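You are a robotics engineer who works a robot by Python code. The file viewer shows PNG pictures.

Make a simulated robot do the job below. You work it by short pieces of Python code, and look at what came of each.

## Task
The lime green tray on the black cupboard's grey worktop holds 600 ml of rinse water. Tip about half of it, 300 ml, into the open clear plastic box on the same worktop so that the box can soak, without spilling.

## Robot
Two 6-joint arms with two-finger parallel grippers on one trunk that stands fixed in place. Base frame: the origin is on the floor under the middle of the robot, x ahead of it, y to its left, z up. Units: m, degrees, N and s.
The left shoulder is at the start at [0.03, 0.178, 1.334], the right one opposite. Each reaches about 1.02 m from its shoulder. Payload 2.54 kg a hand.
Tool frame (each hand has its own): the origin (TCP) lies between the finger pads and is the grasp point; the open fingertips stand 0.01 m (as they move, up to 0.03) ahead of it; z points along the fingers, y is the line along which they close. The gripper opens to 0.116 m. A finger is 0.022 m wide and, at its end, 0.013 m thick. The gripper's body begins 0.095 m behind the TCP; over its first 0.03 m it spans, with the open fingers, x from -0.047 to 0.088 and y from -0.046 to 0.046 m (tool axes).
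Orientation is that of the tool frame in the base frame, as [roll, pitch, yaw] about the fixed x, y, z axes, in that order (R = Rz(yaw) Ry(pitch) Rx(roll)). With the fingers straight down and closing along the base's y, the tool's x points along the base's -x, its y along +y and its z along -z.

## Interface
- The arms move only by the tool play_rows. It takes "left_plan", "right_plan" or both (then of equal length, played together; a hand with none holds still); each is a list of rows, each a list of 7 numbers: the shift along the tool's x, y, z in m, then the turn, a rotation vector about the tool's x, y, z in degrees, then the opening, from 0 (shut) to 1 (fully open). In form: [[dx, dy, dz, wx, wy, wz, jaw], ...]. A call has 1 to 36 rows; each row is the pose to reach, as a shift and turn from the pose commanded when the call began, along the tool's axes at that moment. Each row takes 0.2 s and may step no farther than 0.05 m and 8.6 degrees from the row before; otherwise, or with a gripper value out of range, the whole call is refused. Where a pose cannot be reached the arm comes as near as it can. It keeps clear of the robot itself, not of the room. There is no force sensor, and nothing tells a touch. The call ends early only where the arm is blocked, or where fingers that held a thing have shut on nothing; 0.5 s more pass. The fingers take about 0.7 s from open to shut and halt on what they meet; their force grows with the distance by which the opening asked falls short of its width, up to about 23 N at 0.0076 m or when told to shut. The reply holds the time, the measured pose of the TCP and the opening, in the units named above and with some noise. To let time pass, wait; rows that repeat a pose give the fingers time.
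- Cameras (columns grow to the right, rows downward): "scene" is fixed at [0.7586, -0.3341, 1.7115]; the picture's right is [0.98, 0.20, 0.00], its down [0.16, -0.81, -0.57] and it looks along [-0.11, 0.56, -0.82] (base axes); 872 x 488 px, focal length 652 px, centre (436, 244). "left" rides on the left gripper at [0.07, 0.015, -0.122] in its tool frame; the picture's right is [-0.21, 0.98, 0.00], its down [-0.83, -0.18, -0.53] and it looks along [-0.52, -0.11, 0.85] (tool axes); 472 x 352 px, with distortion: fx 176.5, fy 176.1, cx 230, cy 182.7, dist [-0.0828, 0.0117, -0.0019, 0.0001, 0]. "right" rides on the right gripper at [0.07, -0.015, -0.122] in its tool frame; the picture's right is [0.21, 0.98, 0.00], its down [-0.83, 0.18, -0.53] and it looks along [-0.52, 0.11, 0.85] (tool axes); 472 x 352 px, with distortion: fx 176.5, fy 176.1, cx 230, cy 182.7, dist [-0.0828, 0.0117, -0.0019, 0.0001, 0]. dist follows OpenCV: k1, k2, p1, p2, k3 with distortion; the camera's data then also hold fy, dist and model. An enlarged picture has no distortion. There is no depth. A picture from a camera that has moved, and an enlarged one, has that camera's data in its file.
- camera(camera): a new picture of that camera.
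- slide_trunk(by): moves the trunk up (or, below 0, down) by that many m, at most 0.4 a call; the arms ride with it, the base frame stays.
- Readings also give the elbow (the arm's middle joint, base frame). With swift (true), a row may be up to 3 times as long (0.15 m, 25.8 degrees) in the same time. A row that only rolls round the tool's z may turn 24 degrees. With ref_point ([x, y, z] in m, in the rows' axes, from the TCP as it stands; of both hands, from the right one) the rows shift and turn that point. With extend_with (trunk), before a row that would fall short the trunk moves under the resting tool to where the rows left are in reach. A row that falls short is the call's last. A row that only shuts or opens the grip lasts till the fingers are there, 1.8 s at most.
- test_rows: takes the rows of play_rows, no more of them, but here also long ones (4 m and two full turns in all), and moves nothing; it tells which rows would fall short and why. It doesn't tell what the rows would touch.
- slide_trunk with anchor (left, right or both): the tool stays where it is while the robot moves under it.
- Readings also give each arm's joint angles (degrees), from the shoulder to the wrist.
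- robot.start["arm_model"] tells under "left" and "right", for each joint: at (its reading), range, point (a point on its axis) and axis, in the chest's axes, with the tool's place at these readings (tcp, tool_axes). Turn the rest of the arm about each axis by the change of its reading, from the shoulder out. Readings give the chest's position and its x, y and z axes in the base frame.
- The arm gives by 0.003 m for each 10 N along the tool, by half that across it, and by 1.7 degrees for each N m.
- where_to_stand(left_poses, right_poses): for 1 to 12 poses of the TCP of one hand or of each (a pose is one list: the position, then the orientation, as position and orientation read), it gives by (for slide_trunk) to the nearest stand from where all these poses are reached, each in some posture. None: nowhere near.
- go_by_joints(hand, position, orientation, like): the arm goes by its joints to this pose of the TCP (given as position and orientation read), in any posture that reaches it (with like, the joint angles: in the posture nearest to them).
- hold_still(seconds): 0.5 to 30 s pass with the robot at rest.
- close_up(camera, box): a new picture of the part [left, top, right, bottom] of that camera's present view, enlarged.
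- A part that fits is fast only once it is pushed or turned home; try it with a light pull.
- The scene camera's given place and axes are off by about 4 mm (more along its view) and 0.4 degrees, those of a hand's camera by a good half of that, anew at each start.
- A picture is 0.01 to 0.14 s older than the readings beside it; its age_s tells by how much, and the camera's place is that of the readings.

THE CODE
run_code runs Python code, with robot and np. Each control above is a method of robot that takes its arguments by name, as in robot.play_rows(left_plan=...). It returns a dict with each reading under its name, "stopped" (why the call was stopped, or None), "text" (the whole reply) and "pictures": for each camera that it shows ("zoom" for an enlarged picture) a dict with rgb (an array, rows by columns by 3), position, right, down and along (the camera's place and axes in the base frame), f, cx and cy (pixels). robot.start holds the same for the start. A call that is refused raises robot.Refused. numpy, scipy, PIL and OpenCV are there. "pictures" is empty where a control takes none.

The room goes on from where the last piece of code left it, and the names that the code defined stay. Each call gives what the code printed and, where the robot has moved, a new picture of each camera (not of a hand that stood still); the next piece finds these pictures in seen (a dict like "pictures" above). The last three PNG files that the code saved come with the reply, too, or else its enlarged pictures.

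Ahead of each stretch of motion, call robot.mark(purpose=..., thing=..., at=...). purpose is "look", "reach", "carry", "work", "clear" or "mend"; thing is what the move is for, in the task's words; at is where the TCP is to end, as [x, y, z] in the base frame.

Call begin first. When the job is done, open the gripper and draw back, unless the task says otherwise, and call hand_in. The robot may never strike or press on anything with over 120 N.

Request:
begin()

```text
The code runs in /workdir/runs/start0.
t: 0.0
left_position: [0.384, 0.2668, 1.1814]
left_orientation: [-180.0, 0.0, 180.0]
left_width: 0.1163
left_joint angles: [14.0, 9.4, 0.0, 141.2, 0.0, 89.9, -14.0]
left_elbow: [0.0838, 0.1899, 1.6843]
right_position: [0.5202, -0.0901, 1.2005]
right_orientation: [-179.9, 0.1, -180.0]
right_width: 0.1161
right_joint angles: [-10.2, 23.9, 0.0, 129.8, 0.0, 89.9, 10.2]
right_elbow: [0.1688, -0.1542, 1.6574]
trunk travel left (down, up): [-0.382, 0.158]
chest position: [0.0029, 0.0009, 1.3325]
chest axes: [[1.0, -0.0002, -0.0024], [0.0002, 1.0, -0.0005], [0.0024, 0.0005, 1.0]]
at 0 s; pictures: scene, right, left
```

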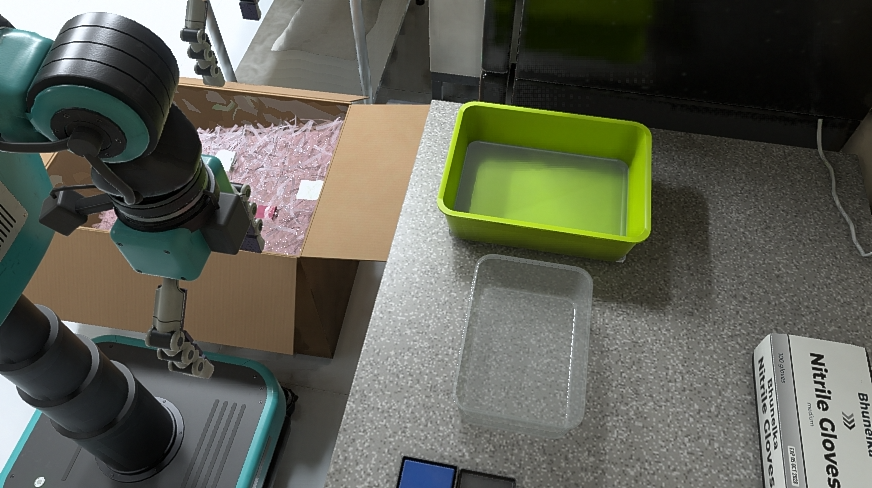

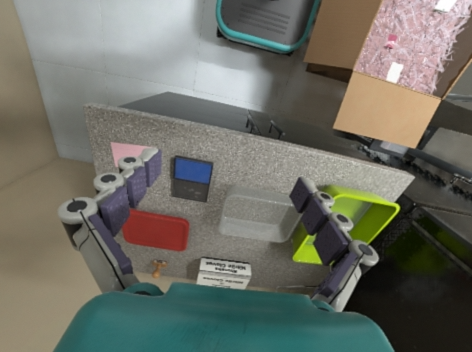

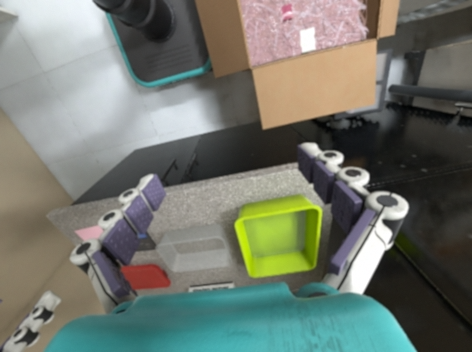

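```python
s=robot.start
for k,v in s.items():
    if k not in('pictures','text'): print(k,v)
for k,p in s['pictures'].items():
    print(k,{a:b for a,b in p.items() if a!='rgb'})
z1=robot.close_up(camera='scene',box=[420,85,680,280])
z2=robot.close_up(camera='scene',box=[410,240,670,450])
z3=robot.close_up(camera='left',box=[150,180,340,300])
for z in (z1,z2,z3):
    p=z['pictures']['zoom'];print({a:b for a,b in p.items() if a!='rgb'},p['rgb'].shape)
```

```text
stopped None
t 0.0
left_position [0.384, 0.2668, 1.1814]
left_orientation [-180.0, 0.0, 180.0]
left_width 0.1163
left_joint angles [14.0, 9.4, 0.0, 141.2, 0.0, 89.9, -14.0]
left_elbow [0.0838, 0.1899, 1.6843]
right_position [0.5202, -0.0901, 1.2005]
right_orientation [-179.9, 0.1, -180.0]
right_width 0.1161
right_joint angles [-10.2, 23.9, 0.0, 129.8, 0.0, 89.9, 10.2]
right_elbow [0.1688, -0.1542, 1.6574]
trunk travel left (down, up) [-0.382, 0.158]
chest position [0.0029, 0.0009, 1.3325]
chest axes [[1.0, -0.0002, -0.0024], [0.0002, 1.0, -0.0005], [0.0024, 0.0005, 1.0]]
arm_model {'left': {'at': [14.05, 9.43, 0.0, 141.25, 0.0, 89.88, -14.05], 'range': [[-129.0, 129.0], [-52.0, 84.0], [0.0, 0.0], [28.0, 167.0], [-164.0, 164.0], [-115.0, 115.0], [-172.0, 172.0]], 'point': [[0.0271, 0.1776, -0.1623], [0.0267, 0.1775, 0.0015], [0.0434, 0.1817, 0.1062], [0.0821, 0.1914, 0.3504], [0.2809, 0.2411, 0.0964], [0.378, 0.2654, 0.0966], [0.3782, 0.2654, 0.0316]], 'axis': [[-0.0024, -0.0005, 1.0], [0.0, 0.0, 0.0], [0.0, 0.0, 0.0], [0.0, 0.0, 0.0], [-0.9701, -0.2427, -0.0025], [-0.2427, 0.9701, -0.0002], [-0.0044, -0.001, 1.0]], 'slides': [False, False, False, False, False, False, False], 'tcp': [0.379, 0.2656, -0.1484], 'tool_axes': [[-1.0, 0.0, -0.0044], [0.0, 1.0, 0.001], [0.0044, 0.001, -1.0]]}, 'right': {'at': [-10.18, 23.89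, 0.0, 129.77, -0.01, 89.89, 10.19], 'range': [[-129.0, 129.0], [-52.0, 84.0], [0.0, 0.0], [28.0, 167.0], [-164.0, 164.0], [-115.0, 115.0], [-172.0, 172.0]], 'point': [[0.0271, -0.1787, -0.1625], [0.0268, -0.1788, 0.0013], [0.0688, -0.1712, 0.0984], [0.1669, -0.1536, 0.325], [0.4144, -0.1091, 0.1168], [0.5128, -0.0915, 0.117], [0.5131, -0.0914, 0.052]], 'axis': [[0.0024, 0.0005, -1.0], [0.0, 0.0, 0.0], [0.0, 0.0, 0.0], [0.0, 0.0, 0.0], [0.9843, 0.1768, 0.0025], [-0.1768, 0.9843, -0.0002], [0.0043, 0.0006, -1.0]], 'slides': [False, False, False, False, False, False, False], 'tcp': [0.5139, -0.0913, -0.128], 'tool_axes': [[-1.0, 0.0001, -0.0043], [0.0001, 1.0, 0.0006], [0.0043, 0.0006, -1.0]]}}
scene {'position': array([ 0.7586, -0.3341,  1.7115]), 'right': array([0.9807, 0.1954, 0.    ]), 'down': array([ 0.1608, -0.8071, -0.568 ]), 'along': array([-0.111 ,  0.5571, -0.823 ]), 'f': 651.9, 'cx': 436.0, 'cy': 244.0, 'age_s': 0.095}
right {'position': array([ 0.4496, -0.1062,  1.3237]), 'right': array([-0.215 ,  0.9766,  0.0011]), 'down': array([0.8256, 0.1813, 0.5343]), 'along': array([ 0.5216,  0.1157, -0.8453]), 'f': 176.5, 'cx': 230.0, 'cy': 182.7, 'fy': 176.1, 'dist': array([-0.0828,  0.0117, -0.0019,  0.0001,  0.    ]), 'model': 'radial', 'age_s': 0.1}
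left {'position': array([0.3151, 0.2827, 1.3029]), 'right': array([ 2.143e-01,  9.768e-01, -1.000e-04]), 'down': array([ 0.8263, -0.1812,  0.5331]), 'along': array([ 0.5208, -0.1144, -0.846 ]), 'f': 176.5, 'cx': 230.0, 'cy': 182.7, 'fy': 176.1, 'dist': array([-0.0828,  0.0117, -0.0019,  0.0001,  0.    ]), 'model': 'radial', 'age_s': 0.089}
{'position': array([ 0.7586, -0.3341,  1.7115]), 'right': array([0.9807, 0.1954, 0.    ]), 'down': array([ 0.1608, -0.8071, -0.568 ]), 'along': array([-0.111 ,  0.5571, -0.823 ]), 'f': 1631.4, 'cx': 150.7, 'cy': 397.9, 'age_s': 0.095} (488, 872, 3)
{'position': array([ 0.7586, -0.3341,  1.7115]), 'right': array([0.9807, 0.1954, 0.    ]), 'down': array([ 0.1608, -0.8071, -0.568 ]), 'along': array([-0.111 ,  0.5571, -0.823 ]), 'f': 1514.8, 'cx': 194.3, 'cy': 9.3, 'age_s': 0.095} (488, 872, 3)
{'position': array([0.3151, 0.2827, 1.3029]), 'right': array([ 2.143e-01,  9.768e-01, -1.000e-04]), 'down': array([ 0.8263, -0.1812,  0.5331]), 'along': array([ 0.5208, -0.1144, -0.846 ]), 'f': 409.5, 'cx': 196.8, 'cy': 31.1, 'age_s': 0.089} (351, 472, 3)
at 0 s; pictures: 002_zoom.png, 003_zoom.png, 004_zoom.png
```

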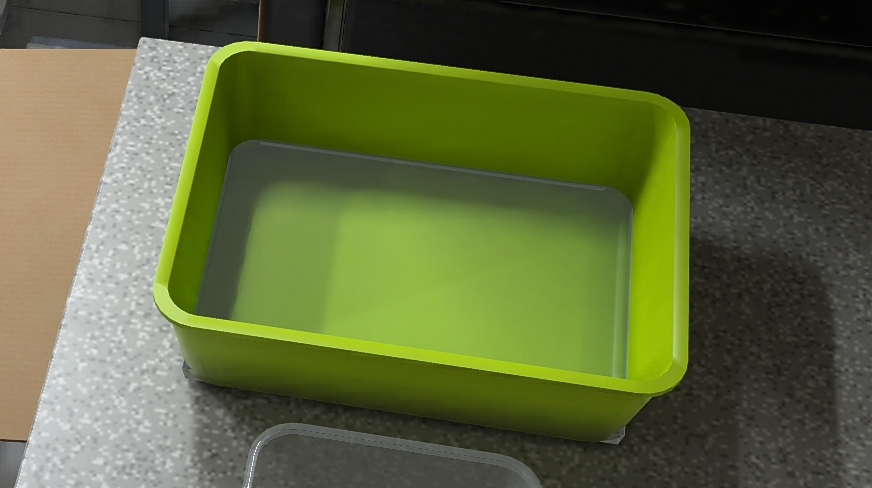

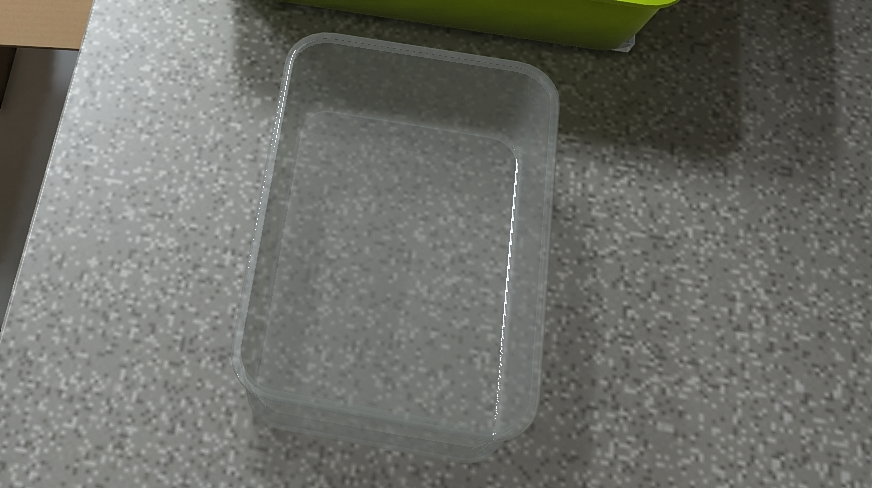

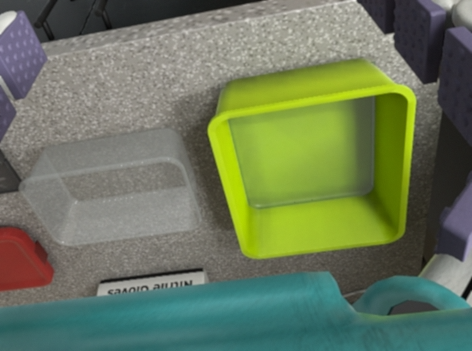

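```python
import cv2
from PIL import Image
from scipy.spatial.transform import Rotation as Rot
def zoom(c,b):
    return robot.close_up(camera=c,box=b)['pictures']['zoom']
def ray(p,u,v):
    if 'dist' in p and p.get('dist') is not None:
        K=np.array([[p['f'],0,p['cx']],[0,p.get('fy',p['f']),p['cy']],[0,0,1.]])
        x,y=cv2.undistortPoints(np.array([[[u,v]]],float),K,np.array(p['dist'],float))[0,0]
    else: x,y=(u-p['cx'])/p['f'],(v-p['cy'])/p['f']
    d=x*np.array(p['right'])+y*np.array(p['down'])+np.array(p['along'])
    return np.array(p['position']),d/np.linalg.norm(d)
def onz(p,u,v,z):
    o,d=ray(p,u,v);return o+d*(z-o[2])/d[2]
def proj(p,X):
    X=np.atleast_2d(X)-p['position']
    x=X@p['right']/(X@p['along']);y=X@p['down']/(X@p['along'])
    if 'dist' in p and p.get('dist') is not None:
        k1,k2,p1,p2,k3=p['dist'];r2=x*x+y*y;c=1+k1*r2+k2*r2**2+k3*r2**3
        x,y=x*c+2*p1*x*y+p2*(r2+2*x*x),y*c+p1*(r2+2*y*y)+2*p2*x*y
    return np.c_[p['cx']+p['f']*x,p['cy']+p.get('fy',p['f'])*y]
def tri(*obs):
    A=np.zeros((3,3));b=np.zeros(3);rs=[]
    for p,u,v in obs:
        o,d=ray(p,u,v);M=np.eye(3)-np.outer(d,d);A+=M;b+=M@o;rs.append((o,M))
    X=np.linalg.solve(A,b)
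    return X,[round(float(np.linalg.norm(M@(X-o))),4) for o,M in rs]
np.set_printoptions(precision=4,suppress=True)
ZT=z1['pictures']['zoom'];ZB=z2['pictures']['zoom']
LT=zoom('left',[225,190,335,285]);LB=zoom('left',[150,210,240,280]);RB=zoom('right',[210,175,310,250]);RT=zoom('right',[280,165,420,275])
def save(p,n,s=2):
    Image.fromarray(p['rgb'].astype(np.uint8)).resize((int(p['rgb'].shape[1]*s),int(p['rgb'].shape[0]*s)),Image.LANCZOS).save(n)
save(LT,'LT.png');save(RB,'RB.png');save(RT,'RT.png')
```

```text
at 0 s; pictures: LT.png, RB.png, RT.png
```

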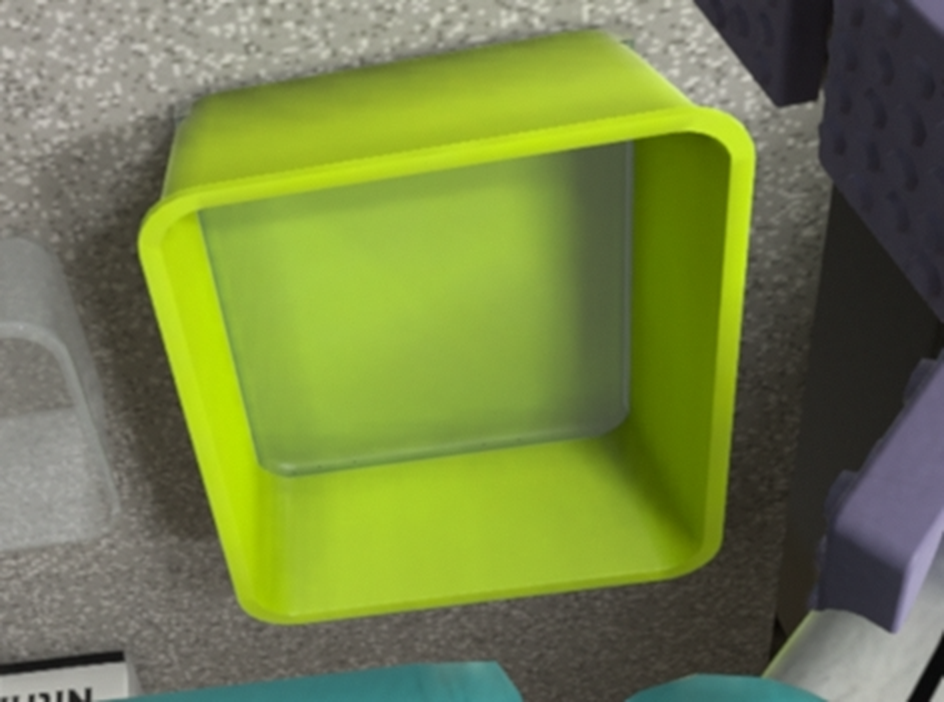

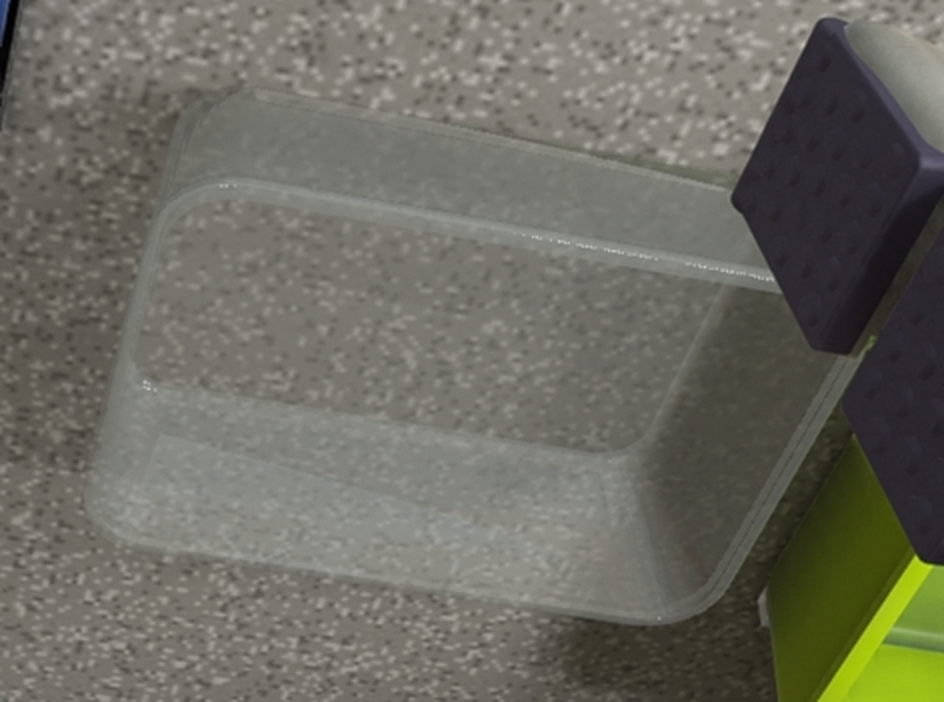

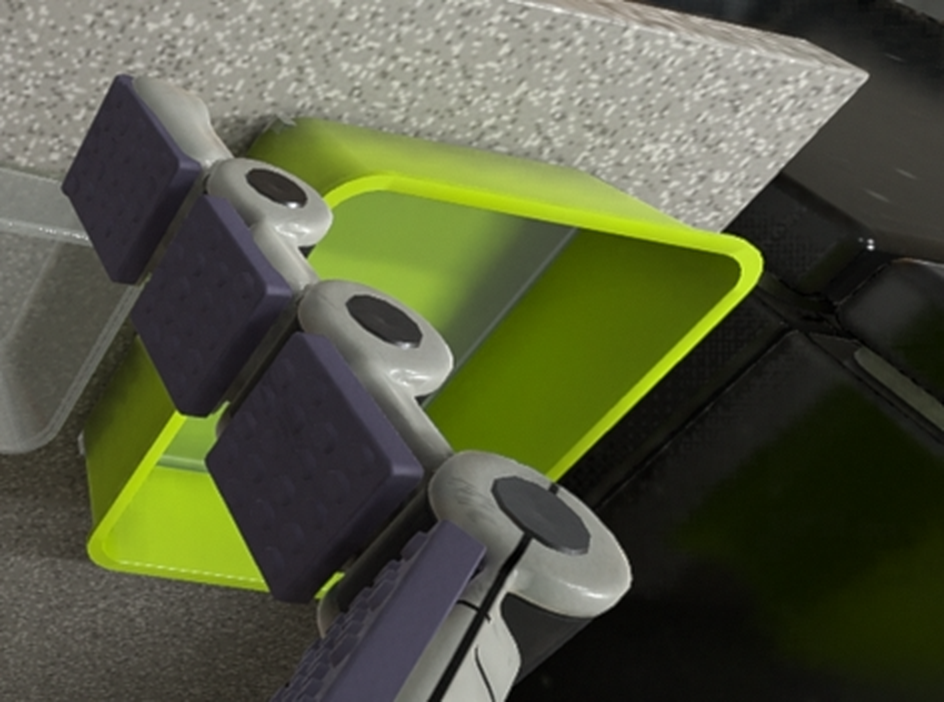

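```python
from scipy.optimize import least_squares
print('table corner',tri((ZT,140,38),(RT,868/2,75/2)))
print('foot',tri((ZT,621,442),(RB,765/2,626/2)))
print('foot',tri((ZT,185,376),(RT,277/2,114/2)))
def sd(P,cx,cy,yaw,a,b,r):
    c,s_=np.cos(yaw),np.sin(yaw)
    x=(P[:,0]-cx)*c+(P[:,1]-cy)*s_;y=-(P[:,0]-cx)*s_+(P[:,1]-cy)*c
    qx=np.abs(x)-a+r;qy=np.abs(y)-b+r
    return np.hypot(np.maximum(qx,0),np.maximum(qy,0))+np.minimum(np.maximum(qx,qy),0)-r
def fit(obs,x0):
    def f(x):
        P=np.array([onz(p,u,v,x[6]) for p,u,v in obs]);return sd(P,*x[:6])
    r=least_squares(f,x0);return r.x,r.fun
obs=[(ZT,u,v) for u,v in [(260,42),(450,66),(650,93),(680,107),(690,130),(689,250),(688,360),(672,385),(185,323),(400,356),(640,392),(161,308),(208,66),(180,180),(155,285),(225,47)]]
obs+=[(LT,u/2,v/2) for u,v in [(180,193),(400,156),(680,108),(740,122),(754,165),(738,350),(722,540),(708,568),(670,582),(480,604),(290,624),(255,617),(236,590),(190,430),(139,250),(148,212)]]
obs+=[(RT,u/2,v/2) for u,v in [(390,175),(560,203),(730,236),(763,262),(745,300),(600,438),(88,548),(110,570),(230,586)]]
xo,r=fit(obs,[.79,.26,0,.14,.09,.02,.97]);print(xo,np.degrees(xo[2]),r)
obs=[(ZT,u,v) for u,v in [(260,52),(450,76),(645,101),(668,112),(676,135),(675,250),(673,355),(662,374),(200,315),(400,345),(630,380),(174,303),(219,75),(193,180),(168,285),(230,57)]]
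obs+=[(LT,u/2,v/2) for u,v in [(195,211),(400,177),(680,132),(720,142),(731,170),(718,350),(704,540),(695,560),(670,570)]]
obs+=[(RT,u/2,v/2) for u,v in [(390,190),(560,223),(720,254),(741,270),(730,292),(600,420)]]
xi,r=fit(obs,xo);print(xi,np.degrees(xi[2]),r)
obs=[(ZB,u,v) for u,v in [(330,33),(430,48),(520,63),(550,78),(560,105),(550,250),(539,400),(525,432),(233,360),(260,210),(286,60),(300,40)]]
obs+=[(RB,u/2,v/2) for u,v in [(240,178),(500,222),(760,268),(180,192),(155,225),(120,360),(86,490),(95,528),(130,546),(400,588),(640,625),(700,615),(735,575),(840,400)]]
xb,r=fit(obs,[.79,.03,0,.07,.1,.02,.93]);print(xb,np.degrees(xb[2]),r)
A=zoom('scene',[430,170,520,250]);B=zoom('scene',[580,200,670,280]);save(A,'A.png',1.5);save(B,'B.png',1.5);save(LB,'LB.png')
```

```text
table corner (array([0.5777, 0.5397, 0.876 ]), [0.0039, 0.0039])
foot (array([0.931 , 0.2438, 0.8906]), [0.0012, 0.0012])
foot (array([0.6649, 0.2448, 0.8809]), [0.0031, 0.0031])
[0.7951 0.3419 0.0083 0.1538 0.118  0.0266 0.9614] 0.4756239172336344 [ 0.0077  0.0087  0.0085  0.0079  0.0033  0.0023  0.002  -0.0033 -0.0061
 -0.0059 -0.006  -0.005  -0.0016 -0.002  -0.0022  0.0036  0.0048  0.0037
  0.0043 -0.0023 -0.0056 -0.0064 -0.0073 -0.0047 -0.0011 -0.0023 -0.0029
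  0.0024  0.0057  0.0046  0.0037  0.0057 -0.0014 -0.0003 -0.0011 -0.0057
 -0.0022 -0.0043  0.003  -0.0007 -0.0014]
[0.7964 0.3449 0.0144 0.1453 0.107  0.0188 0.9604] 0.8232693144132907 [ 0.0083  0.0087  0.0088  0.0069  0.0019  0.0014  0.0004 -0.0011 -0.0011
 -0.0005  0.0005 -0.0006 -0.0011  0.0002  0.0009  0.0043  0.0048  0.0022
  0.0009 -0.0039 -0.0046 -0.0059 -0.0079 -0.0061 -0.0023  0.0008 -0.0014
 -0.0029 -0.0047 -0.0029 -0.0041]
[0.7989 0.0655 0.0026 0.0815 0.1178 0.0239 0.9429] 0.14649216371041596 [ 0.0021  0.0029  0.0026  0.0018  0.0001  0.0001 -0.0002 -0.0022 -0.0015
 -0.0009  0.0008  0.0015 -0.0002  0.0002  0.0001  0.0004  0.0002  0.0002
  0.0003  0.0007 -0.0002  0.0005  0.0013 -0.0021 -0.0045 -0.004 ]
at 0 s; pictures: A.png, B.png, LB.png
```

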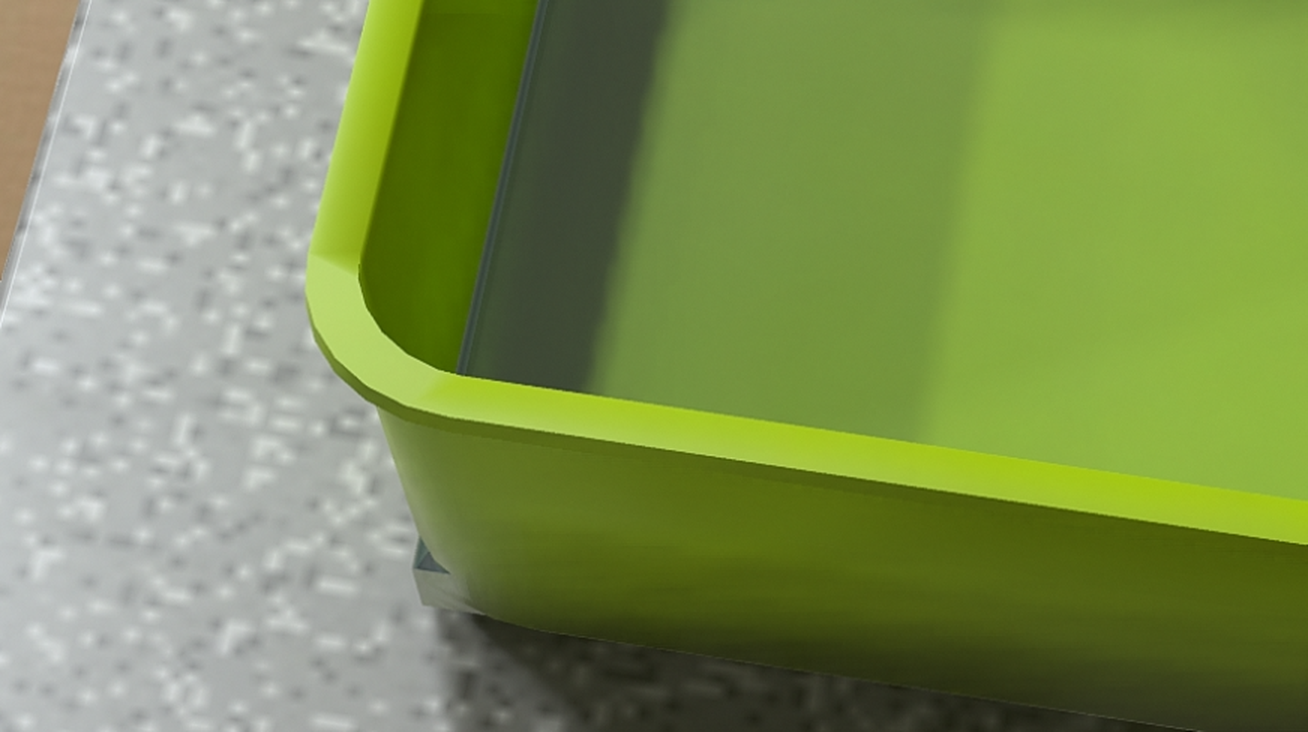

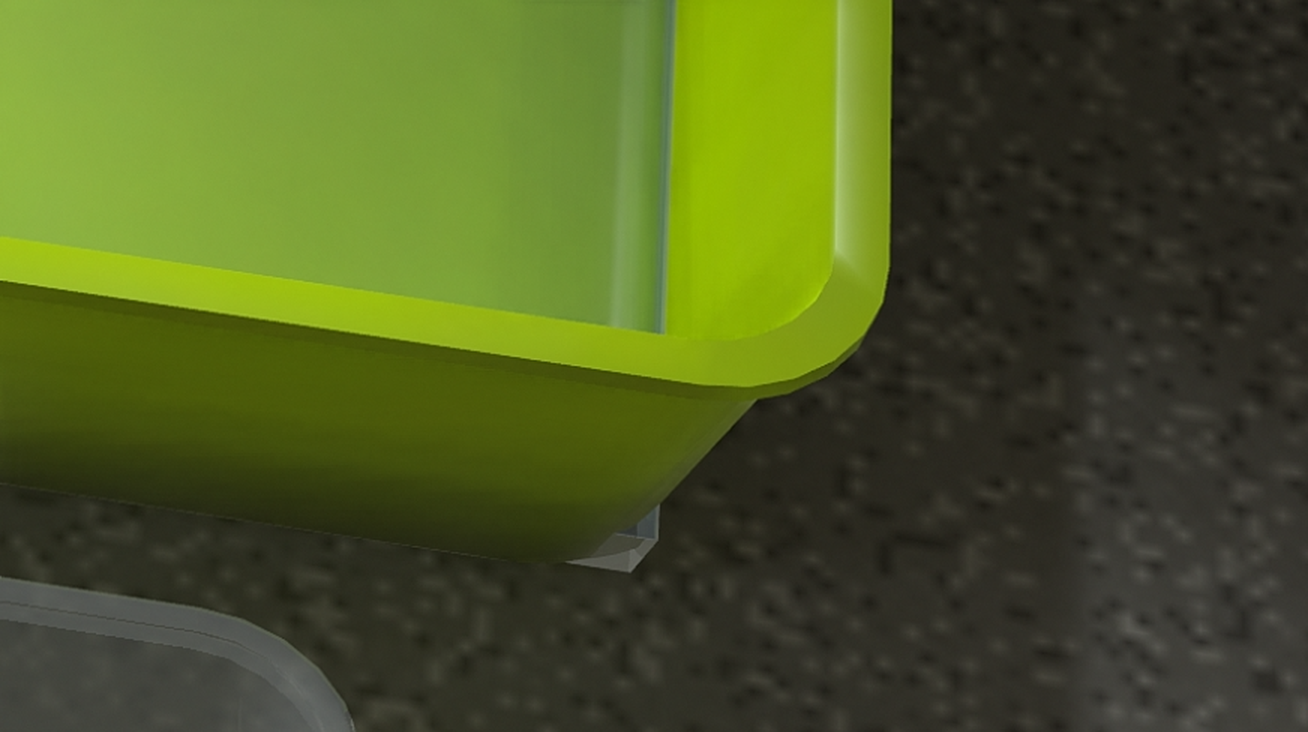

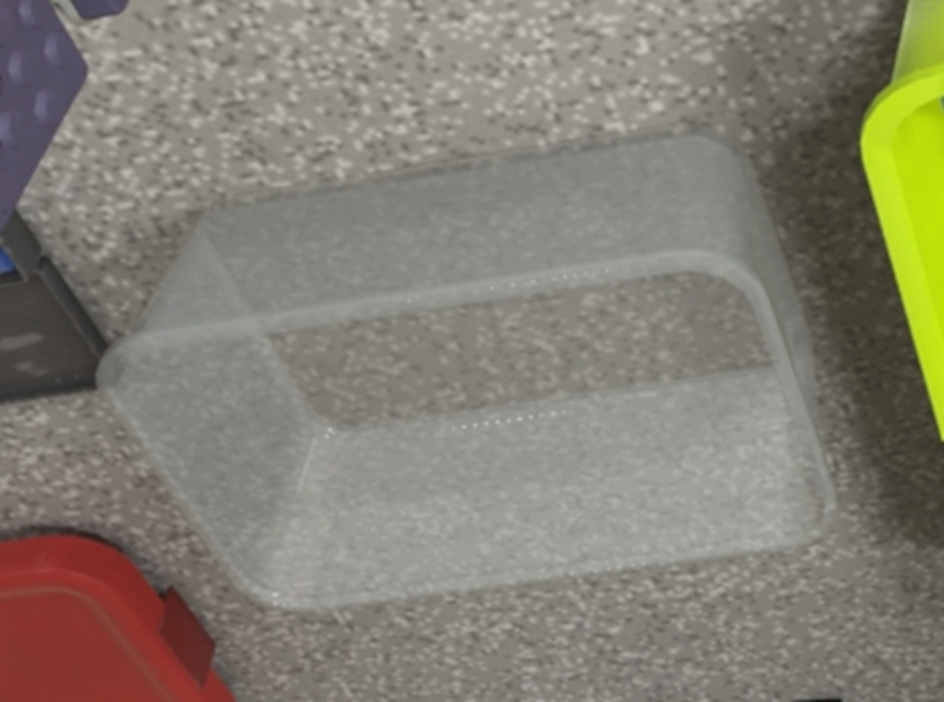

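```python
S0=s['pictures']['scene'];L0=s['pictures']['left'];R0=s['pictures']['right']
print(proj(S0,[R0['position'],s['right_position'],s['left_position']]))
G=zoom('scene',[20,130,320,400]);save(G,'A.png',1.5)
G2=zoom('scene',[150,0,300,100]);save(G2,'B.png',1.2)
save(L0,'C.png',2.5)
```

```text
[[ 85.2264 225.8783]
 [227.8639 305.4841]
 [235.4802  48.1565]]
at 0 s; pictures: A.png, B.png, C.png
```

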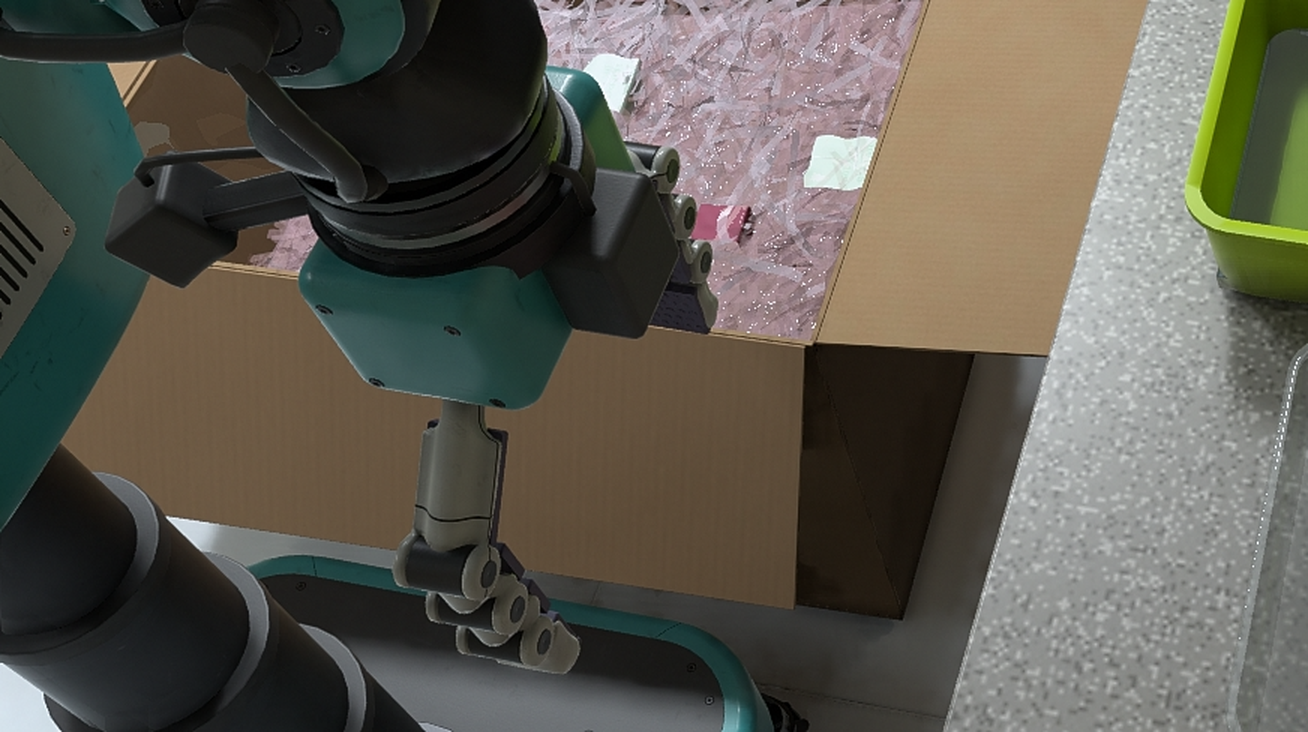

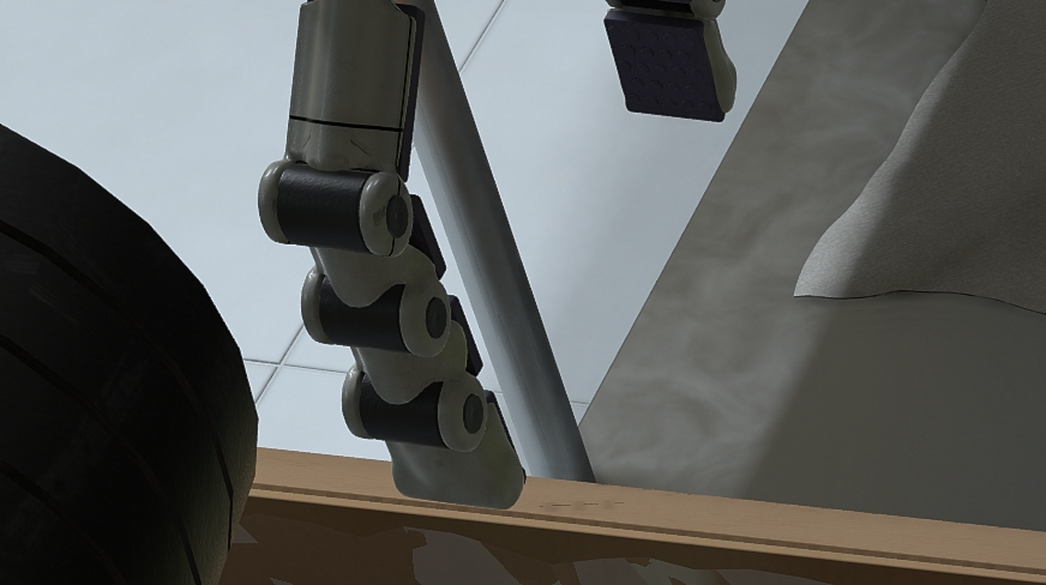

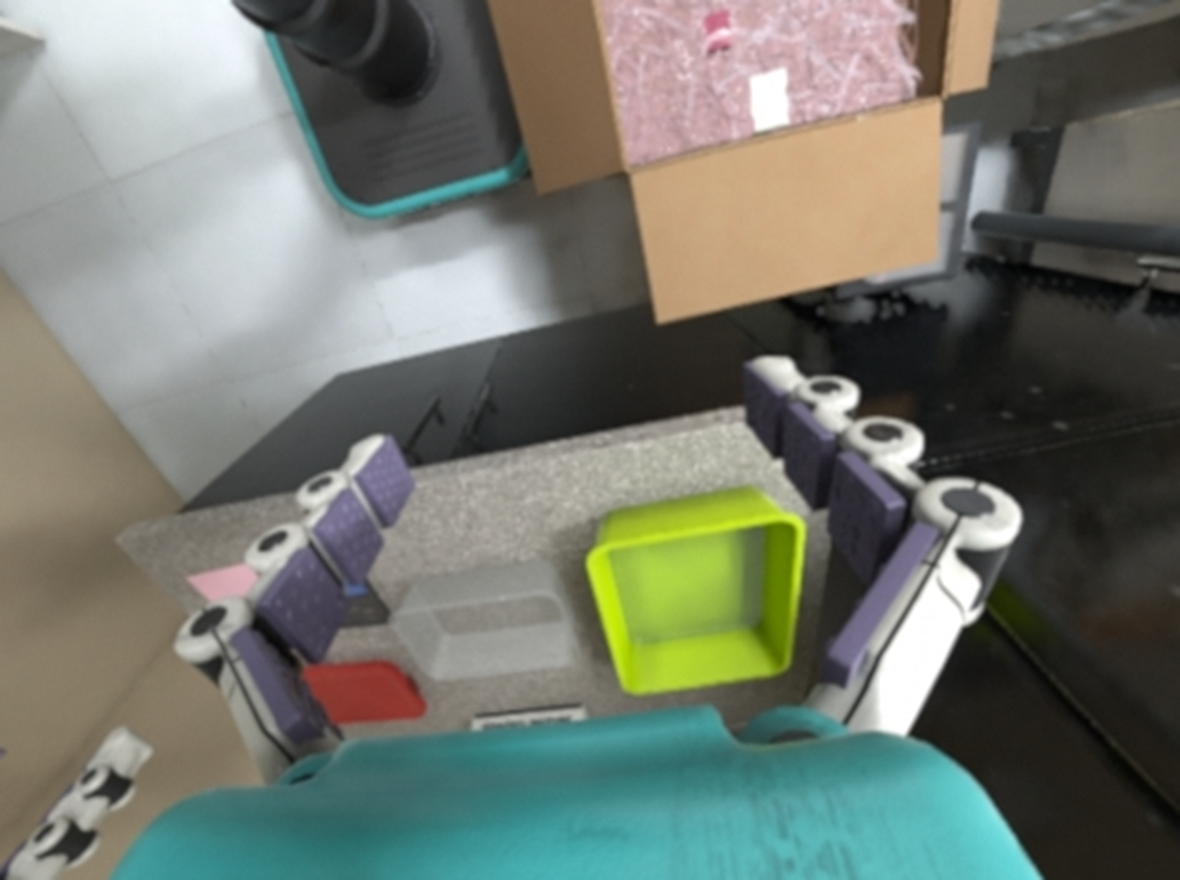

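```python
def ortho(p,x0,x1,y0,y1,z,res=0.001):
    xs=np.arange(x0,x1-1e-9,res);ys=np.arange(y0,y1-1e-9,res)
    X,Y=np.meshgrid(xs,ys)
    uv=proj(p,np.c_[X.ravel(),Y.ravel(),np.full(X.size,z)]).astype(np.float32)
    return cv2.remap(p['rgb'].astype(np.uint8),uv[:,0].reshape(X.shape),uv[:,1].reshape(X.shape),cv2.INTER_LINEAR)
def zoom_at(name,base,P,minw=80):
    uv=proj(base,P);c=(uv.max(0)+uv.min(0))/2;h=np.maximum((uv.max(0)-uv.min(0))/2,[minw/2,minw*.3])
    H,W=base['rgb'].shape[:2]
    return zoom(name,[int(max(0,c[0]-h[0])),int(max(0,c[1]-h[1])),int(min(W,c[0]+h[0])),int(min(H,c[1]+h[1]))])
def hp(im):
    g=cv2.cvtColor(im,cv2.COLOR_RGB2GRAY).astype(np.float32);return cv2.GaussianBlur(g,(0,0),1.0)-cv2.GaussianBlur(g,(0,0),5)
Z0=0.877
pts=[(.615,.50),(.615,.42),(.615,.33),(.615,.25),(.64,.17),(.64,.07),(.64,-.03),(.69,.2),(.62,-.08),(1.03,.1),(1.03,0.0)]
M=[]
for x,y in pts:
    P=np.array([[x+a,y+b,Z0] for a in(-.055,.055) for b in(-.055,.055)])
    zs=zoom_at('scene',S0,P,150)
    T=hp(ortho(zs,x-.025,x+.025,y-.025,y+.025,Z0))
    o={'scene':np.array([x,y,Z0])}
    for n,b in(('left',L0),('right',R0)):
        zz=zoom_at(n,b,P)
        I=hp(ortho(zz,x-.055,x+.055,y-.055,y+.055,Z0))
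        c=cv2.matchTemplate(I,T,cv2.TM_CCOEFF_NORMED);_,mx,_,(i,j)=cv2.minMaxLoc(c)
        di=dj=0
        if 0<i<c.shape[1]-1 and 0<j<c.shape[0]-1:
            di=.5*(c[j,i-1]-c[j,i+1])/(c[j,i-1]-2*c[j,i]+c[j,i+1]);dj=.5*(c[j-1,i]-c[j+1,i])/(c[j-1,i]-2*c[j,i]+c[j+1,i])
        print((x,y),n,round(mx,2),round(i+di-30,1),round(j+dj-30,1))
        if mx>.55:o[n]=np.array([x+(i+di-30)*.001,y+(j+dj-30)*.001,Z0])
    if len(o)>1:M.append(o)
Image.fromarray(ortho(S0,.5,1.3,-.2,.6,Z0)[::-1]).save('A.png')
```

```text
(0.615, 0.5) left 0.22 -11.5 -26.8
(0.615, 0.5) right 0.42 2.0 -11.7
(0.615, 0.42) left 0.47 -2.8 -11.3
(0.615, 0.42) right 0.61 1.1 -10.2
(0.615, 0.33) left 0.71 -2.8 -9.4
(0.615, 0.33) right 0.72 1.1 -8.9
(0.615, 0.25) left 0.93 -3.4 -8.3
(0.615, 0.25) right 0.94 0.7 -7.7
(0.64, 0.17) left 0.93 -4.2 -7.5
(0.64, 0.17) right 0.85 -0.0 -6.8
(0.64, 0.07) left 0.92 -4.4 -6.5
(0.64, 0.07) right 0.94 -0.4 -5.2
(0.64, -0.03) left 0.35 -5.1 -6.4
(0.64, -0.03) right 0.93 -0.6 -3.3
(0.69, 0.2) left 0.8 -4.1 -8.5
(0.69, 0.2) right 0.21 30 20
(0.62, -0.08) left 0.21 -14.6 -1.6
(0.62, -0.08) right 0.93 -0.6 -2.8
(1.03, 0.1) left 0.95 -8.1 -11.2
(1.03, 0.1) right 0.94 -5.9 -7.6
(1.03, 0.0) left 0.95 -7.9 -10.0
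(1.03, 0.0) right 0.94 -6.3 -5.9
at 0 s; pictures: A.png
```

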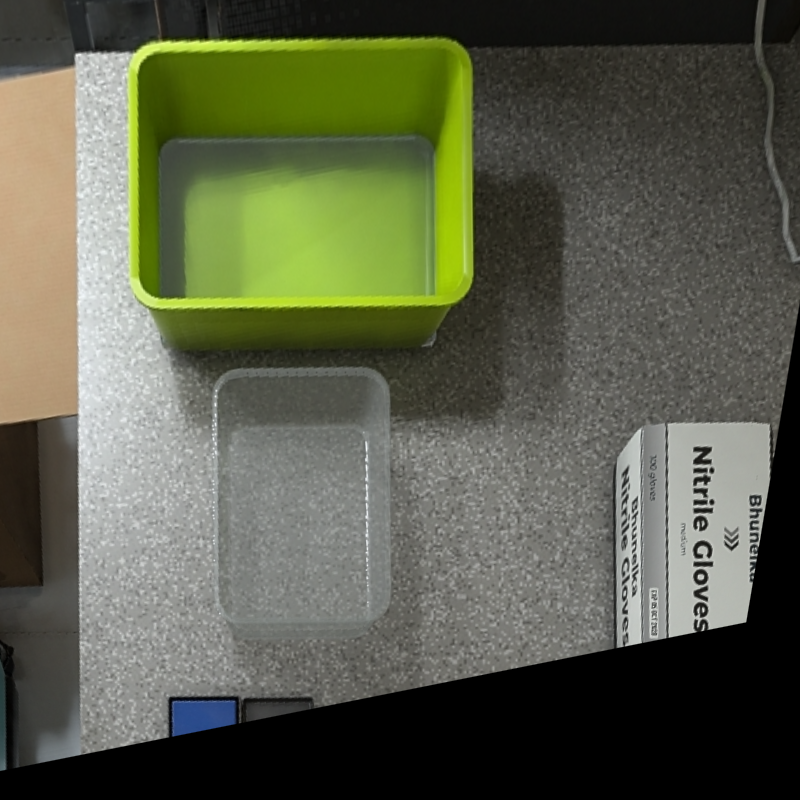

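```python
base={'scene':S0,'left':L0,'right':R0};names=list(base)
def corr(p,c):
    q=dict(p);R=Rot.from_rotvec(c[3:]).as_matrix()
    q['position']=p['position']+c[:3]
    for k in('right','down','along'):q[k]=R@p[k]
    return q
sig=np.r_[[.003,.004,.005],[np.radians(.3)]*3,[.0018]*3,[np.radians(.2)]*3,[.0018]*3,[np.radians(.2)]*3]
OT=[('scene',ZT,u,v) for u,v in [(260,42),(450,66),(650,93),(680,107),(690,130),(689,250),(688,360),(672,385),(185,323),(400,356),(640,392),(161,308),(208,66),(180,180),(155,285),(225,47)]]
OT+=[('left',LT,u/2,v/2) for u,v in [(180,195),(400,158),(680,110),(740,122),(754,165),(738,350),(722,540),(708,568),(670,582),(480,604),(290,624),(255,617),(236,590),(190,430),(139,250),(148,213)]]
OT+=[('right',RT,u/2,v/2) for u,v in [(390,175),(560,205),(730,236),(763,262),(745,300),(600,438),(88,548),(110,570),(230,586)]]
OB=[('scene',ZB,u,v) for u,v in [(330,33),(430,48),(520,63),(550,78),(560,105),(550,250),(539,400),(525,432),(233,360),(260,210),(286,60),(300,40)]]
OB+=[('right',RB,u/2,v/2) for u,v in [(240,178),(500,222),(760,268),(180,192),(155,225),(120,360),(86,490),(95,528),(130,546),(400,588),(640,625),(700,615),(735,575),(840,400)]]
OB+=[('left',LB,u/2,v/2) for u,v in [(140,333),(400,294),(690,252),(765,285),(835,500),(810,543),(550,578),(300,609),(235,578),(98,380)]]
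def f(x):
    C={n:x[6*i:6*i+6] for i,n in enumerate(names)};z=x[18];r=list(x[:18]/sig)
    for o in M:
        Q={n:onz(corr(base[n],C[n]),*proj(base[n],X)[0],z) for n,X in o.items()}
        for n in Q:
            if n!='scene':r+=list((Q[n]-Q['scene'])[:2]/.0004)
    for O,y in((OT,x[19:26]),(OB,x[26:33])):
        P=np.array([onz(corr(p,C[n]),u,v,y[6]) for n,p,u,v in O]);r+=list(sd(P,*y[:6])/.0012)
    return np.array(r)
r=least_squares(f,np.r_[np.zeros(18),Z0,xo,xb],loss='soft_l1',x_scale=.01);x=r.x
C={n:x[6*i:6*i+6] for i,n in enumerate(names)}
print(C,x[18]);xo=x[19:26];xb=x[26:33];ZW=x[18];print(xo,xb);print(np.round(r.fun,1))
print(np.sqrt(np.diag(np.linalg.inv(r.jac.T@r.jac)))[18:])
cZT,cLT,cRT,cA,cB,cZB,cRB=[corr(p,C[n]) for p,n in((ZT,'scene'),(LT,'left'),(RT,'right'),(A,'scene'),(B,'scene'),(ZB,'scene'),(RB,'right'))]
zr=xo[6]
print('flange',[onz(cA,u/1.5,v/1.5,zr) for u,v in[(310,250),(360,262),(800,469),(800,426)]],[onz(cB,u/1.5,v/1.5,zr) for u,v in[(890,200),(835,200)]])
print('bottom',[onz(cA,u/1.5,v/1.5,ZW) for u,v in[(424,604),(600,640),(1150,724)]],[onz(cB,u/1.5,v/1.5,ZW) for u,v in[(632,571),(100,498)]])
print('bottom left cam',[onz(cLT,u/2,v/2,ZW) for u,v in[(215,95),(590,30)]])
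for zw in(ZW+.012,ZW+.016):
    print('water',[onz(cZT,u,v,zw)[:2] for u,v in[(228,160),(198,310),(260,141),(605,186),(633,210),(628,375)]],[onz(cLT,u/2,v/2,zw)[:2] for u,v in[(198,215),(258,460),(300,476),(600,437),(630,400),(634,150)]])
print('box floor',[onz(cZB,u,v,ZW+.002)[:2] for u,v in[(330,112),(490,138),(517,170),(497,400),(298,140),(265,350)]])
print('table corner',onz(cZT,140,38,ZW))
```

```text
{'scene': array([ 0.0001, -0.001 , -0.0092, -0.0012,  0.0045, -0.0025]), 'left': array([ 0.002 ,  0.0007, -0.0001,  0.0011,  0.003 ,  0.0048]), 'right': array([-0.0021, -0.0004,  0.0007, -0.001 ,  0.0013,  0.0006])} 0.8740704279803405
[0.7947 0.3402 0.0042 0.1532 0.1179 0.0278 0.9588] [0.7957 0.0615 0.0002 0.081  0.1151 0.0231 0.944 ]
[ 0.  -0.3 -1.8 -0.2  0.9 -0.5  1.1  0.4 -0.   0.3  0.9  1.4 -1.2 -0.2
  0.4 -0.3  0.4  0.2 -0.4 -0.2  0.   0.2  0.5 -0.3 -0.2  0.2  0.2 -0.2
 -0.2  0.4 -0.1 -0.5  1.  -0.2 -0.1 -0.2  0.2  0.7  0.7  0.   0.2  0.1
 -1.2 -0.4 -0.2 -0.3  0.5  0.  -0.2 -0.2 -0.2  0.3 -0.3  0.1 -0.3 -0.4
 -0.5 -0.6 -0.1  0.1  0.1 -0.1 -1.1 -1.  -1.  -1.1  0.5  0.5  1.7  0.5
 -0.5 -0.6 -0.5  1.8  1.3  0.6 -0.9 -0.5 -0.1  0.1  0.1  1.2 -0.5  0.2
  0.8 -0.4  2.   0.5  0.2  0.4 -0.  -0.6 -0.  -0.4 -0.8 -0.3 -0.3 -0.5
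  0.5 -1.  -1.4 -0.1 -0.9 -0.   0.7  0.9  0.  -0.1 -0.2 -0.3  0.1 -0.2
  0.2  0.6  1.1  0.7  1.   0.2  0.4  0.3  0.5 -0.7  0.  -0.1  0.3  0.1
  0.4]
[0.0028 0.0029 0.0025 0.0043 0.001  0.0008 0.0016 0.0025 0.0028 0.0018
 0.0049 0.0006 0.0008 0.0018 0.0025]
flange [array([0.6424, 0.2489, 0.9588]), array([0.6507, 0.248 , 0.9588]), array([0.7253, 0.2207, 0.9588]), array([0.7241, 0.2289, 0.9588])] [array([0.9476, 0.2625, 0.9588]), array([0.9393, 0.2609, 0.9588])]
bottom [array([0.6629, 0.2436, 0.8741]), array([0.6935, 0.2419, 0.8741]), array([0.7869, 0.2424, 0.8741])] [array([0.9281, 0.2451, 0.8741]), array([0.8407, 0.2429, 0.8741])]
bottom left cam [array([0.6655, 0.2592, 0.8741]), array([0.6641, 0.4246, 0.8741])]
water [array([0.6599, 0.418 ]), array([0.6626, 0.2884]), array([0.6784, 0.4394]), array([0.9105, 0.4424]), array([0.9294, 0.4245]), array([0.9301, 0.2888])] [array([0.7251, 0.2404]), array([0.9137, 0.2413]), array([0.9327, 0.2621]), array([0.9328, 0.4252]), array([0.9046, 0.4406]), array([0.7268, 0.4399])]
water [array([0.6604, 0.4143]), array([0.6631, 0.2853]), array([0.6788, 0.4356]), array([0.9097, 0.4385]), array([0.9285, 0.4208]), array([0.9293, 0.2857])] [array([0.7211, 0.2408]), array([0.9079, 0.2417]), array([0.9268, 0.2623]), array([0.9269, 0.4238]), array([0.899 , 0.4391]), array([0.7229, 0.4384])]
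box floor [array([0.7445, 0.1622]), array([0.8453, 0.1625]), array([0.8636, 0.143 ]), array([ 0.8634, -0.0061]), array([0.7277, 0.1382]), array([ 0.7305, -0.0019])]
table corner [0.5756 0.5353 0.8741]
at 0 s; pictures: none, as the robot has not moved
```

```python
cS0,cL0,cR0=[corr(base[n],C[n]) for n in names]
# pads
def ony(p,u,v,y):
    o,d=ray(p,u,v);return o+d*(y-o[1])/d[1]
for u,v in[(120,76),(63,188),(195,168),(125,283),(208,196),(285,290),(298,335),(412,470)]:
    print('pad',onz and (ony(RT,u/2,v/2,s['right_position'][1]+.058)-s['right_position']))
# cabinet seam (vertical line): intersect bearings
def bear(p,u,v):
    o,d=ray(p,u,v);return o[:2],d[:2]/np.linalg.norm(d[:2])
for a in[(521,5),(511,95)]:
  for b in[(990/2.5,615/2.5),(1170/2.5,812/2.5)]:
    o1,d1=bear(cS0,*a);o2,d2=bear(cL0,*b);t=np.linalg.solve(np.c_[d1,-d2],o2-o1);print('seam',o1+d1*t[0])
# water model; tray frame: origin at rim centre
H=.0825;AT,BT,AB,BB=.1447,.1095,.1315,.0965
g=.002
X,Y,Z=np.meshgrid(np.arange(-.145+g/2,.145,g),np.arange(-.11+g/2,.11,g),-H+(np.arange(55)+.5)*H/55,indexing='ij')
k=(Z+H)/H;a=AB+(AT-AB)*k;b=BB+(BT-BB)*k
def cav(r):
    qx=np.abs(X)-a+r;qy=np.abs(Y)-b+r
    m=np.hypot(np.maximum(qx,0),np.maximum(qy,0))+np.minimum(np.maximum(qx,qy),0)-r<0
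    return np.c_[X[m],Y[m],Z[m]]
dv=g*g*H/55*1e6;CAV={0:cav(0),.02:cav(.02)}
def upv(th,ps):
    th,ps=np.radians([th,ps]);return np.array([-np.sin(th)*np.sin(ps),np.sin(th)*np.cos(ps),np.cos(th)])
def lipp(ps,r):
    ps=np.radians(ps);return np.array([AT-r+r*np.sin(ps),-(BT-r)-r*np.cos(ps),0])
def keep(th,ps,r):
    u=upv(th,ps);return (CAV[r]@u<lipp(ps,r)@u).sum()*dv
for ps in(30,38,45):
    print('psi',ps,[(th,round(keep(th,ps,0)),round(keep(th,ps,.02))) for th in range(24,44,2)])
    out=[]
    for th in(3,6,10,15,20,25,30):
        u=upv(th,ps);h=CAV[.02]@u;n=int(600/dv);c=CAV[.02][np.argpartition(h,n)[:n]].mean(0)
        out.append(round((np.cross(c-[0,0,-.015],-u*5.9)+np.cross([0,0,-.04],-u*2.5))[1],2))
    print(' torque',out)
def Rtool(phi,roll,yaw=0):
    return (Rot.from_euler('z',yaw,degrees=True)*Rot.from_euler('x',roll,degrees=True)*Rot.from_euler('y',-phi,degrees=True)*Rot.from_matrix(np.diag([-1.,1,-1])))
def pose(p,R):return list(map(float,p))+list(map(float,R.as_euler('xyz',degrees=True)))
for phi in(30,35,38):
  for xr,xl in((.795,.795),(.81,.81)):
    w=robot.where_to_stand(left_poses=[pose([xl,.451,.951],Rtool(phi,0))],right_poses=[pose([xr,.228,.951],Rtool(phi,4))])
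    print(phi,xr,w['text'])
```

```text
pad [-0.0096  0.058  -0.0049]
pad [ 0.0118  0.058  -0.0051]
pad [-0.0114  0.058   0.021 ]
pad [0.0089 0.058  0.0204]
pad [-0.0107  0.058   0.0258]
pad [-0.0121  0.058   0.044 ]
pad [-0.0103  0.058   0.0488]
pad [-0.0123  0.058   0.0669]
seam [0.7137 0.5908]
seam [0.7137 0.5896]
seam [0.7148 0.5917]
seam [0.7148 0.5904]
psi 30 [(24, 882, 989), (26, 725, 825), (28, 599, 691), (30, 497, 582), (32, 414, 492), (34, 347, 417), (36, 291, 356), (38, 245, 304), (40, 206, 260), (42, 173, 222)]
 torque [np.float64(0.07), np.float64(0.13), np.float64(0.18), np.float64(0.22), np.float64(0.24), np.float64(0.25), np.float64(0.25)]
psi 38 [(24, 789, 899), (26, 644, 746), (28, 530, 623), (30, 440, 524), (32, 366, 443), (34, 306, 376), (36, 257, 321), (38, 216, 274), (40, 181, 235), (42, 152, 201)]
 torque [np.float64(0.08), np.float64(0.16), np.float64(0.23), np.float64(0.27), np.float64(0.29), np.float64(0.29), np.float64(0.29)]
psi 45 [(24, 761, 868), (26, 623, 723), (28, 518, 610), (30, 425, 509), (32, 354, 431), (34, 296, 366), (36, 248, 312), (38, 209, 267), (40, 175, 228), (42, 147, 196)]
 torque [np.float64(0.09), np.float64(0.18), np.float64(0.26), np.float64(0.3), np.float64(0.32), np.float64(0.32), np.float64(0.31)]
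30 0.795 by: None
30 0.81 by: None
35 0.795 by: -0.2
35 0.81 by: None
38 0.795 by: -0.2
38 0.81 by: None
at 0 s; pictures: scene
```

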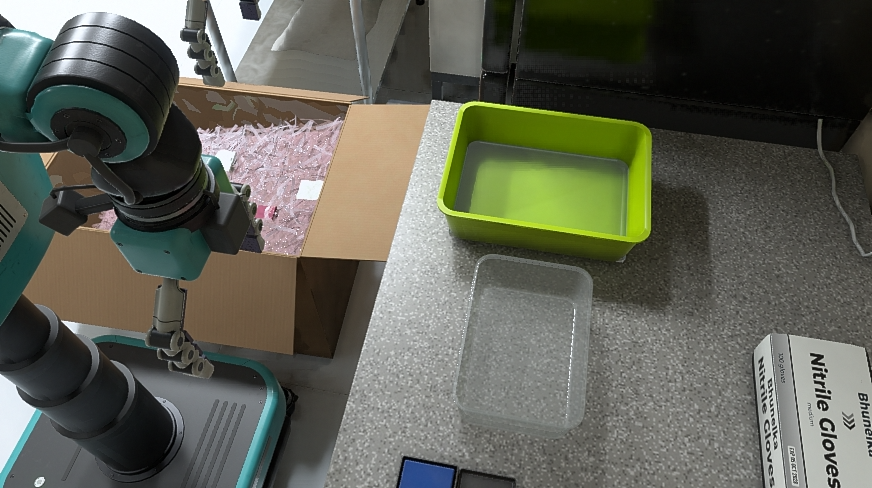

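```python
def ik(h,p,R,dz):
    sh=np.array([.03,.178 if h=='left' else -.178,1.334+dz]);Rm=R.as_matrix()
    w=np.array(p)-.245*Rm[:,2]-sh;yaw=np.arctan2(w[1],w[0]);r=np.hypot(w[0],w[1])-.1;D=np.hypot(r,w[2]);l1,l2=.3536,.3264
    if D>l1+l2:return None
    e=np.arctan2(r,w[2]);j2=e-np.arccos((l1*l1+D*D-l2*l2)/(2*l1*D));j4=e+np.arccos((l2*l2+D*D-l1*l1)/(2*l2*D))
    rad=np.array([np.cos(yaw),np.sin(yaw),0])
    return np.r_[np.degrees([yaw,j2,j4,j4-j2,np.arccos(rad@Rm[:,2])]).round(1),round(D,3)]
for phi,roll in((35,4),(35,8),(38,6),(40,6)):
  for xr in(.785,.795,.805,.815):
    R=Rtool(phi,roll);p=[xr,.228,.951]
    print('R',phi,roll,xr,robot.where_to_stand(right_poses=[pose(p,R)])['text'],ik('right',p,R,-.2))
for phi in(30,35):
  for xl in(.80,.82,.84,.86):
    R=Rtool(phi,-5);p=[xl,.452,.951]
    print('L',phi,xl,robot.where_to_stand(left_poses=[pose(p,R)])['text'],ik('left',p,R,-.2))
print(ik('left',s['left_position'],Rtool(0,0),0),ik('left',s['left_position'],Rtool(0,0),-.2),ik('right',s['right_position'],Rtool(0,0),-.2))
# camera housing outline, on the plane through the camera
cG=corr(G,C['scene'])
for u,v in[(180,286),(107,245),(236,245),(118,190)]:
    print([ony(cG,u/1.5,v/1.5,y)-s['right_position'] for y in(-.105,-.12,-.13)])
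```

```text
R 35 4 0.785 by: -0.1 [ 32.5    67.    111.7    44.7    59.1     0.629]
R 35 4 0.795 by: -0.2 [ 32.1    68.9   109.7    40.7    58.9     0.638]
R 35 4 0.805 by: None [ 31.7    71.    107.4    36.4    58.8     0.646]
R 35 4 0.815 by: None [ 31.3    73.4   104.9    31.5    58.7     0.655]
R 35 8 0.785 by: -0.1 [ 31.6    65.6   113.5    47.9    56.8     0.622]
R 35 8 0.795 by: -0.1 [ 31.2   67.4  111.6   44.2   56.7    0.63]
R 35 8 0.805 by: -0.2 [ 30.8    69.4   109.5    40.1    56.6     0.639]
R 35 8 0.815 by: None [ 30.4    71.5   107.2    35.7    56.5     0.647]
R 38 6 0.785 by: -0.1 [ 32.6    65.3   115.1    49.8    55.7     0.617]
R 38 6 0.795 by: -0.1 [ 32.1    67.    113.3    46.3    55.6     0.625]
R 38 6 0.805 by: -0.1 [ 31.7    68.8   111.3    42.5    55.5     0.634]
R 38 6 0.815 by: None [ 31.3    70.8   109.2    38.3    55.3     0.642]
R 40 6 0.785 by: -0.2 [ 32.9    64.8   116.7    51.9    54.3     0.612]
R 40 6 0.795 by: -0.1 [ 32.5   66.4  115.    48.5   54.2    0.62]
R 40 6 0.805 by: -0.1 [ 32.     68.1   113.1    44.9    54.      0.628]
R 40 6 0.815 by: -0.2 [ 31.6    70.    111.     41.     53.9     0.637]
L 30 0.8 by: -0.1 [ 24.3    62.4   114.5    52.1    64.9     0.611]
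L 30 0.82 by: -0.1 [ 23.7    66.1   110.6    44.5    64.7     0.629]
L 30 0.84 by: None [ 23.     70.5   106.     35.5    64.5     0.648]
L 30 0.86 by: None [22.5   76.4   99.6   23.2   64.3    0.666]
L 35 0.8 by: -0.1 [ 24.8    60.5   118.8    58.3    60.6     0.594]
L 35 0.82 by: -0.1 [ 24.2    63.7   115.4    51.7    60.4     0.612]
L 35 0.84 by: -0.1 [ 23.5   67.4  111.4   44.1   60.2    0.63]
L 35 0.86 by: None [ 22.9    71.8   106.7    34.9    60.      0.649]
[ 14.1    10.1   141.6   131.5    90.      0.281] [ 14.1    -9.2   100.    109.2    90.      0.395] [10.2   12.    96.    84.1   90.     0.505]
[array([-0.0993, -0.0149,  0.0928]), array([-0.0773, -0.0299,  0.1194]), array([-0.0626, -0.0399,  0.1372])]
[array([-0.1133, -0.0149,  0.1087]), array([-0.0903, -0.0299,  0.1344]), array([-0.075 , -0.0399,  0.1514])]
[array([-0.0688, -0.0149,  0.1201]), array([-0.0488, -0.0299,  0.1449]), array([-0.0354, -0.0399,  0.1615])]
[array([-0.0939, -0.0149,  0.1379]), array([-0.0723, -0.0299,  0.1616]), array([-0.0578, -0.0399,  0.1774])]
at 0 s; pictures: scene
```

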